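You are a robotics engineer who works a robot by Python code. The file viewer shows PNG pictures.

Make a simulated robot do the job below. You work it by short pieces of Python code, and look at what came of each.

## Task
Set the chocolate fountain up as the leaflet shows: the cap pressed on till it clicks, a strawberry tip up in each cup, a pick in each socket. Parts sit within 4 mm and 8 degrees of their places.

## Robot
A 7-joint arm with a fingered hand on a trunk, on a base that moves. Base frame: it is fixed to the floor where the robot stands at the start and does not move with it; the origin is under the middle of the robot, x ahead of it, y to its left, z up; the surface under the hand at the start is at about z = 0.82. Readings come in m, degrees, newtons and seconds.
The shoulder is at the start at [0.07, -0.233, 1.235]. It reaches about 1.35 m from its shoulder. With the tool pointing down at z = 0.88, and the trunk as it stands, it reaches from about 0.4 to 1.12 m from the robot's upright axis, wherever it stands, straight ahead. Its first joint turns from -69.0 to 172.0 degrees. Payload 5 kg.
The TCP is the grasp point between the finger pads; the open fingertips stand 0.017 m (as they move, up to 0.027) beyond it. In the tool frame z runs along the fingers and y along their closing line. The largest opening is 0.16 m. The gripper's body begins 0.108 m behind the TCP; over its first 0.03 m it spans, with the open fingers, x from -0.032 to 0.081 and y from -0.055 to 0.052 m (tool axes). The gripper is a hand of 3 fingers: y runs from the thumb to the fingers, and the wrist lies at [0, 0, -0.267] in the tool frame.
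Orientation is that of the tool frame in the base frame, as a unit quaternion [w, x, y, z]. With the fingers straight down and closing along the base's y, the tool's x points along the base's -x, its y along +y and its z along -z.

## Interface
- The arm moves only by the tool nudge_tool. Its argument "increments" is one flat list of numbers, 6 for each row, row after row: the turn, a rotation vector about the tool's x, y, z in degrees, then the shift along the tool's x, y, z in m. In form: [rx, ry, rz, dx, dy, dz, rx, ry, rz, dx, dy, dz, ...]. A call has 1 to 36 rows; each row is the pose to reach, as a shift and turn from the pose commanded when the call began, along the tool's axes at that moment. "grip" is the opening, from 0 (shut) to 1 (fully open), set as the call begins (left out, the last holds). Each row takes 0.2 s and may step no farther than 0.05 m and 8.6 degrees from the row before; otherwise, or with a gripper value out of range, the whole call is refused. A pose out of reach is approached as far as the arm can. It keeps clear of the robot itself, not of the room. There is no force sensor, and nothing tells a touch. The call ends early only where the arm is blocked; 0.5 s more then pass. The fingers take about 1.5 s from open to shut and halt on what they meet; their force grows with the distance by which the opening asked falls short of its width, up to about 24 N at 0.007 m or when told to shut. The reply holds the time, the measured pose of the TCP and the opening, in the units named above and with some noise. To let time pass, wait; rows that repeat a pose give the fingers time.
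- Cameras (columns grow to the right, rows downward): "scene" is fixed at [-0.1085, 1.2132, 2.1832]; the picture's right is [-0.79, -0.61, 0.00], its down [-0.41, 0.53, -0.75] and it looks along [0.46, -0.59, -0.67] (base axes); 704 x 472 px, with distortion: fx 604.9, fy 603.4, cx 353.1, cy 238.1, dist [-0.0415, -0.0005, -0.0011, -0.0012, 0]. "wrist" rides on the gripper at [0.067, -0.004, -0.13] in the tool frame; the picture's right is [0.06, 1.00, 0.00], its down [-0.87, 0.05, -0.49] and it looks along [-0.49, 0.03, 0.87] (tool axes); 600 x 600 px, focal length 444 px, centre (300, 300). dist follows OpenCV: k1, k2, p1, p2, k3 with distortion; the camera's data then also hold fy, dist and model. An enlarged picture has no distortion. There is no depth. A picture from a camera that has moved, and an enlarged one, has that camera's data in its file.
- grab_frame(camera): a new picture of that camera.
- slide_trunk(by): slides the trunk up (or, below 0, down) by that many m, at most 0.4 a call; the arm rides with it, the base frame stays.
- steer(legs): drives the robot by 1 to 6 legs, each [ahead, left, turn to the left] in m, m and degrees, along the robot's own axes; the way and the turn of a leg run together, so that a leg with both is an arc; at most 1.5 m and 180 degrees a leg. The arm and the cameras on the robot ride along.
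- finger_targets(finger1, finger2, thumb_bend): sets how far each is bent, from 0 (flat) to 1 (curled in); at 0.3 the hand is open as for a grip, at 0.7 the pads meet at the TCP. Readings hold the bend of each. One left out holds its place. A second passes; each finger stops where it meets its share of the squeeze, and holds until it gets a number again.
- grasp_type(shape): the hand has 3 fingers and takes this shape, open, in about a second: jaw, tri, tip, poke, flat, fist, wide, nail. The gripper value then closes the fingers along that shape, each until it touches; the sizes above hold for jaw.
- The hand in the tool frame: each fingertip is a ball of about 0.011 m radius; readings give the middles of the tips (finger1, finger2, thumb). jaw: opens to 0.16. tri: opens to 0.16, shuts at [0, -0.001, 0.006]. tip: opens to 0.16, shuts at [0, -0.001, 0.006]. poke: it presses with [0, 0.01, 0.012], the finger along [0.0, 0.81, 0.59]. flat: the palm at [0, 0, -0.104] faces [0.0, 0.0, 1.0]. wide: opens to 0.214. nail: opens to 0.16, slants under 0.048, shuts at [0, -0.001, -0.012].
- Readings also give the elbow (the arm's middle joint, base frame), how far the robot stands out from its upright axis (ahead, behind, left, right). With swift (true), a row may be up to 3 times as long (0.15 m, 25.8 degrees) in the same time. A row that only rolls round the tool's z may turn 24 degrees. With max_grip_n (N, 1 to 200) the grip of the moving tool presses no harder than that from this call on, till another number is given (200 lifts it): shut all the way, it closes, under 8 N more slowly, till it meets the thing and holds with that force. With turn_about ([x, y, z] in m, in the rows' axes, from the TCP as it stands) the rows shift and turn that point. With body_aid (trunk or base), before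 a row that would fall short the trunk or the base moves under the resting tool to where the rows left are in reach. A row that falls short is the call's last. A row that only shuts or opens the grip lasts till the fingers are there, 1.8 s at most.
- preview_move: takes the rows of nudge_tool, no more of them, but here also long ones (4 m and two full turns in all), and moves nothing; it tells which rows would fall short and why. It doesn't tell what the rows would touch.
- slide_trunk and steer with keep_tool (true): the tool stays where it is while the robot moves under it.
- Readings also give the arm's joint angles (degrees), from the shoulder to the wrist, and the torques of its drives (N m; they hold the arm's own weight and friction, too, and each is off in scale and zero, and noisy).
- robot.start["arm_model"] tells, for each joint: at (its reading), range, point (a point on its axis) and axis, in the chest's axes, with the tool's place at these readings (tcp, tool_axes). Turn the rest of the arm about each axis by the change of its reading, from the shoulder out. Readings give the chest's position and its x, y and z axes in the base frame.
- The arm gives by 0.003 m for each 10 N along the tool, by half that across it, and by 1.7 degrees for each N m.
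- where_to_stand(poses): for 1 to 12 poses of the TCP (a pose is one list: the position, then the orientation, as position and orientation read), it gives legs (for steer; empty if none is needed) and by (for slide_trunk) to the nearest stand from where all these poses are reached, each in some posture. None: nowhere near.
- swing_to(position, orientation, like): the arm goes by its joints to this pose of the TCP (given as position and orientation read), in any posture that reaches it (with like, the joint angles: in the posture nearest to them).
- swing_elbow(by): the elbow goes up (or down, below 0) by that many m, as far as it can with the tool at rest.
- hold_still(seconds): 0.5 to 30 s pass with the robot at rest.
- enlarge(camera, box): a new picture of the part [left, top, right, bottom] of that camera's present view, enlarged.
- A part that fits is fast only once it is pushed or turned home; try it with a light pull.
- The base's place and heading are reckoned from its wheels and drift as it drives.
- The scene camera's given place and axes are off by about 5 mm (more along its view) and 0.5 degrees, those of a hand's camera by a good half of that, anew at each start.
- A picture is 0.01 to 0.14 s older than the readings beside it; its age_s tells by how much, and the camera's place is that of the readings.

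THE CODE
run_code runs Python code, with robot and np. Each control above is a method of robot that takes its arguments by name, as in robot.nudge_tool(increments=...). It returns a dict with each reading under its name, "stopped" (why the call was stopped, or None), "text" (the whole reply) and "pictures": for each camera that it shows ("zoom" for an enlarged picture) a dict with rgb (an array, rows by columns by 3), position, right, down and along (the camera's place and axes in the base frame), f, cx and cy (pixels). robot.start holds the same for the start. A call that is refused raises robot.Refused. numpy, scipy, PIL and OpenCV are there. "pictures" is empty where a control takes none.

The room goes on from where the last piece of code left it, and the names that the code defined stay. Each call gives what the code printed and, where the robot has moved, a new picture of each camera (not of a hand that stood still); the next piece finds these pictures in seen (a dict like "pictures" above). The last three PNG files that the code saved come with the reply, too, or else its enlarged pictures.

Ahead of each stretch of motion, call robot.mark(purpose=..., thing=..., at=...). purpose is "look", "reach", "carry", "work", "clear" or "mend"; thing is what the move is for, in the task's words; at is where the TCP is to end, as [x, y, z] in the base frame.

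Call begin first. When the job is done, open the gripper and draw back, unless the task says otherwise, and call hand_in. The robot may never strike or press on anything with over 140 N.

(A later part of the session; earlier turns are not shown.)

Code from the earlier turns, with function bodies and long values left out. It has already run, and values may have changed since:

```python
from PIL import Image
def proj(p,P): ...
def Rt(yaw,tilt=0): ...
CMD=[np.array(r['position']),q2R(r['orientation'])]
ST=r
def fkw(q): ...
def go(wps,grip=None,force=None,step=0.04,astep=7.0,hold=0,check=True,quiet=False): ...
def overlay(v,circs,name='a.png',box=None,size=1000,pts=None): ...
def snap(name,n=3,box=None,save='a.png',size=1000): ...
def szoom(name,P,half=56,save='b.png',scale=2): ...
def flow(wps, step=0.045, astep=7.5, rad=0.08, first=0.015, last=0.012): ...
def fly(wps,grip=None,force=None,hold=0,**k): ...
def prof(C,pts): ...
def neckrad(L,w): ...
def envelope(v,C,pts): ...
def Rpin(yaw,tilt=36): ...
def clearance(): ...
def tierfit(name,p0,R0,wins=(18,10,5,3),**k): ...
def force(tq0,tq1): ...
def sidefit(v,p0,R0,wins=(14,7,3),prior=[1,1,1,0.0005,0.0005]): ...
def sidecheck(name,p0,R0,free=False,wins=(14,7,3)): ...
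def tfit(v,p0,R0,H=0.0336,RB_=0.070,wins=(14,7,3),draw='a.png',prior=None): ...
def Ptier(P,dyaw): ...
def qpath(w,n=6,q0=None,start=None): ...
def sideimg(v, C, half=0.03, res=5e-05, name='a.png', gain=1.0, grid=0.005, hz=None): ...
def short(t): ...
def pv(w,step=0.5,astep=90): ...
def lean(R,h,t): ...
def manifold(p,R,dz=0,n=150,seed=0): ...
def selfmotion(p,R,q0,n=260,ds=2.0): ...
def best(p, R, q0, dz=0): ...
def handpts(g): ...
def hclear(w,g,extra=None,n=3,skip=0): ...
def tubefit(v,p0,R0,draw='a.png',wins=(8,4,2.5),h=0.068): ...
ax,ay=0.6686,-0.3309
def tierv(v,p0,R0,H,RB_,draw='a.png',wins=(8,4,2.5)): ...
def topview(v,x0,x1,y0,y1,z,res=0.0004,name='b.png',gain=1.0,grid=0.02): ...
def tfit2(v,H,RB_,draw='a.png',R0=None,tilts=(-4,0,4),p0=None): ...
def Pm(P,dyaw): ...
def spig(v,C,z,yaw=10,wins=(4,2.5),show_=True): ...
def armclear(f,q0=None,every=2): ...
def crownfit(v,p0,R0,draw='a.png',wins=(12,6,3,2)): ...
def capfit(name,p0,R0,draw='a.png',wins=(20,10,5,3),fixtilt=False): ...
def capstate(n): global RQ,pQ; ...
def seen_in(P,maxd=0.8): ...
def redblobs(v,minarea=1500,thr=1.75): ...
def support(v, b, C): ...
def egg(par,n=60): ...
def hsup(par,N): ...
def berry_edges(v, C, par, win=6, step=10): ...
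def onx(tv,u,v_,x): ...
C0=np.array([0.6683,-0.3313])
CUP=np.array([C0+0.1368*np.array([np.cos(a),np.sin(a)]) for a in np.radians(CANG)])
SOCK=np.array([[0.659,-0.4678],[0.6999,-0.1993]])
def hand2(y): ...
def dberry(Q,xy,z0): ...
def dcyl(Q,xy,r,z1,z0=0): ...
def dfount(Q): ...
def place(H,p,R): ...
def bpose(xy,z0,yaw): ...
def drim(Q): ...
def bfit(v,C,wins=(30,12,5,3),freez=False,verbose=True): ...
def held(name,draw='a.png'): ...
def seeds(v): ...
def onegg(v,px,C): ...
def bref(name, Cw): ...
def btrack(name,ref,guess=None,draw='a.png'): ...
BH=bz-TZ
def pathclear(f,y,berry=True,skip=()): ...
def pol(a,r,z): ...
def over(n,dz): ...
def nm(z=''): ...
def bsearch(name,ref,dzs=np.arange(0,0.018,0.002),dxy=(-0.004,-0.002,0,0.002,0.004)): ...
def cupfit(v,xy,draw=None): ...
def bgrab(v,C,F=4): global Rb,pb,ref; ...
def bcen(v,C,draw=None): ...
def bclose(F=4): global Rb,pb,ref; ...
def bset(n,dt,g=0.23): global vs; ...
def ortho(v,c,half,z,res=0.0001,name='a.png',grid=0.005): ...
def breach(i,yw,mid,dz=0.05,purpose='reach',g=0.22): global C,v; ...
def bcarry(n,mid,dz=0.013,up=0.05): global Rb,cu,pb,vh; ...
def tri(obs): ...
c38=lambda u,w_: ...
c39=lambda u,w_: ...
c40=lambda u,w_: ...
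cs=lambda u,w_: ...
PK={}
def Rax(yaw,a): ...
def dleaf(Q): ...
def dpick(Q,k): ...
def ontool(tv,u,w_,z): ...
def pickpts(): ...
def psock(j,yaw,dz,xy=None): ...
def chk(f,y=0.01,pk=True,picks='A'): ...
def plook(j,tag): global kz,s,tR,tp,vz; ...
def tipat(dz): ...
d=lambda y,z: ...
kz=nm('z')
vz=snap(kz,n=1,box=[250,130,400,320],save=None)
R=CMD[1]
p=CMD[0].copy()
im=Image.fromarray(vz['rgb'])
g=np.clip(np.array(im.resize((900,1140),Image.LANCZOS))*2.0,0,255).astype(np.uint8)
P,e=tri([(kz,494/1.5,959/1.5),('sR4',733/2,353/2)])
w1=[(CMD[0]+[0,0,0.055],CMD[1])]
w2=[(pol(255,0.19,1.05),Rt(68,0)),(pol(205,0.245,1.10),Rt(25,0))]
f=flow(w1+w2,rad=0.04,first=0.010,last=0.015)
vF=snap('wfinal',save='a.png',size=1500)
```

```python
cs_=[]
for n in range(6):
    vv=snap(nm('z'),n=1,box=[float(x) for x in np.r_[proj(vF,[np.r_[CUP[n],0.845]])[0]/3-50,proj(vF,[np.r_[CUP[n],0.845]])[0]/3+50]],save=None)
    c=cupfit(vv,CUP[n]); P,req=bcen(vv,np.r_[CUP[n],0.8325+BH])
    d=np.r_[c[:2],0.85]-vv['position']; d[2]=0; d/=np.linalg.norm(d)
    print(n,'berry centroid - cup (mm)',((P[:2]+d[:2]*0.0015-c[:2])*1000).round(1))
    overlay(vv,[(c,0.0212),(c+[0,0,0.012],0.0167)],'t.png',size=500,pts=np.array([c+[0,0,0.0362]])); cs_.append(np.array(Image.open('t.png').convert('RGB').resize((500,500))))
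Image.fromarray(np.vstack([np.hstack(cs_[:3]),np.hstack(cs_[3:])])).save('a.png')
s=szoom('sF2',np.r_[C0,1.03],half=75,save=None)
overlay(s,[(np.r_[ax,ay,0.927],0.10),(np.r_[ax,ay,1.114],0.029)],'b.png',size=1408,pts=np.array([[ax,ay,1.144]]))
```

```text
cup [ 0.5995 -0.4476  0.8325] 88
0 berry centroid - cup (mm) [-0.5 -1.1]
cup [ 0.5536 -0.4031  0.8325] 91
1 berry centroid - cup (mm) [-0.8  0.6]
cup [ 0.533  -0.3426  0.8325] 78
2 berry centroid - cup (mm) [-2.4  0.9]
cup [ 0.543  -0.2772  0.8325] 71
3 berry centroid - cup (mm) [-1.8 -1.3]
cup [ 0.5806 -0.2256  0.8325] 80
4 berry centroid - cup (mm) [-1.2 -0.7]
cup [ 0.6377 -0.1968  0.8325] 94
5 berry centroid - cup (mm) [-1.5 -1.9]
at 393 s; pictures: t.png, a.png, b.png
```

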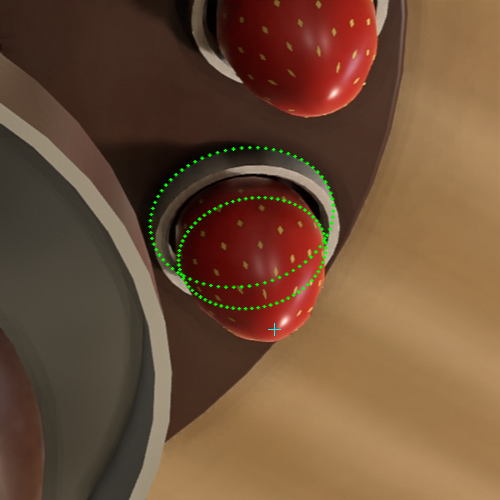

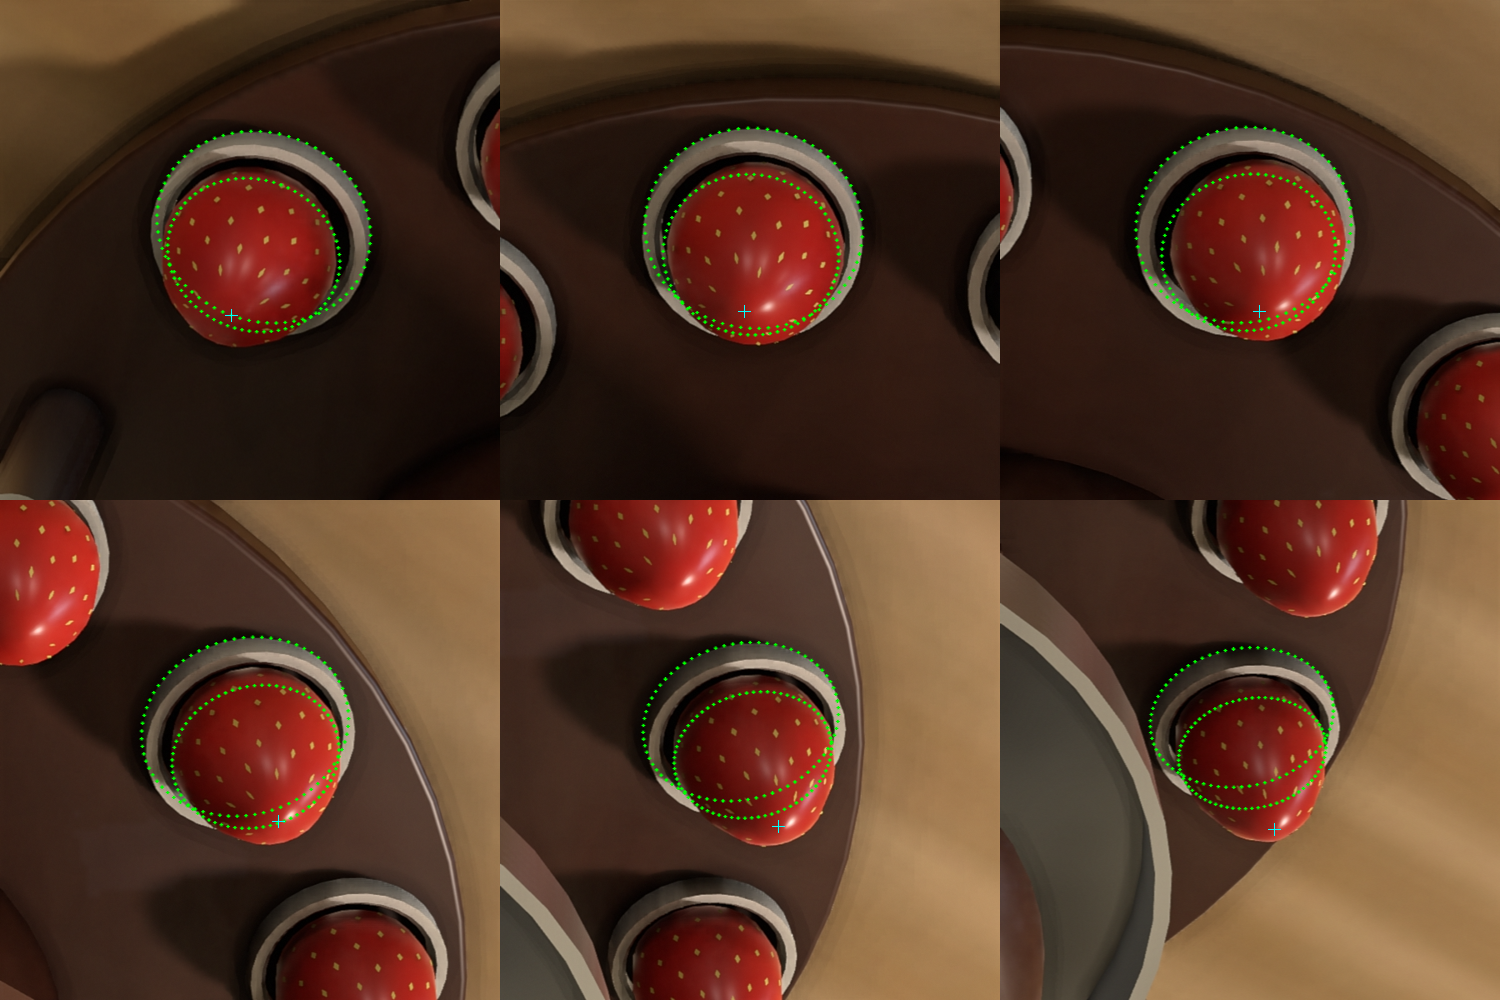

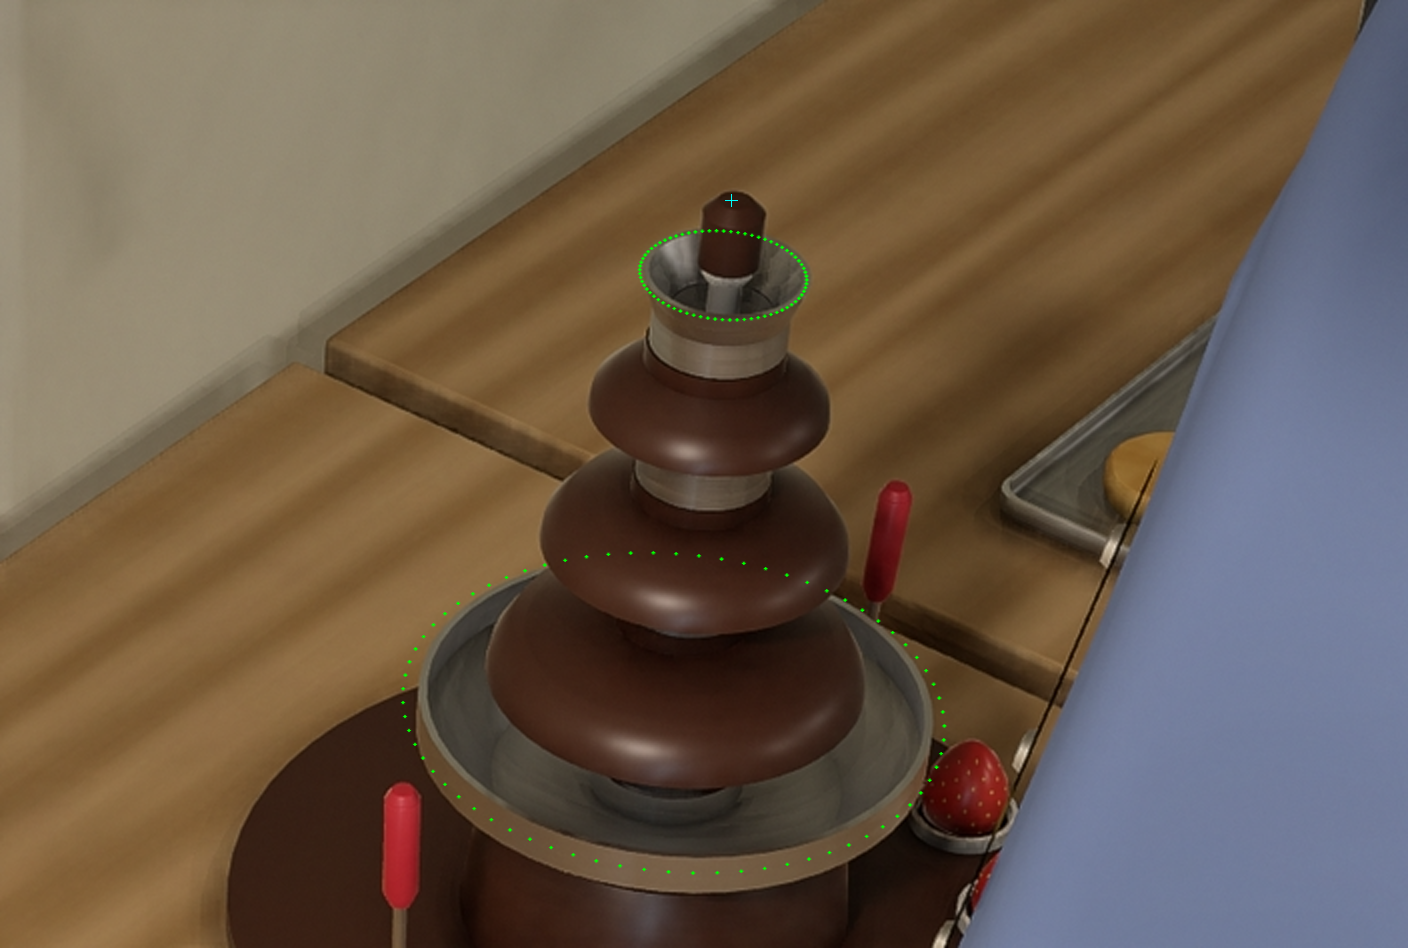

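Request:
hand_in()

```text
Handed in.
```

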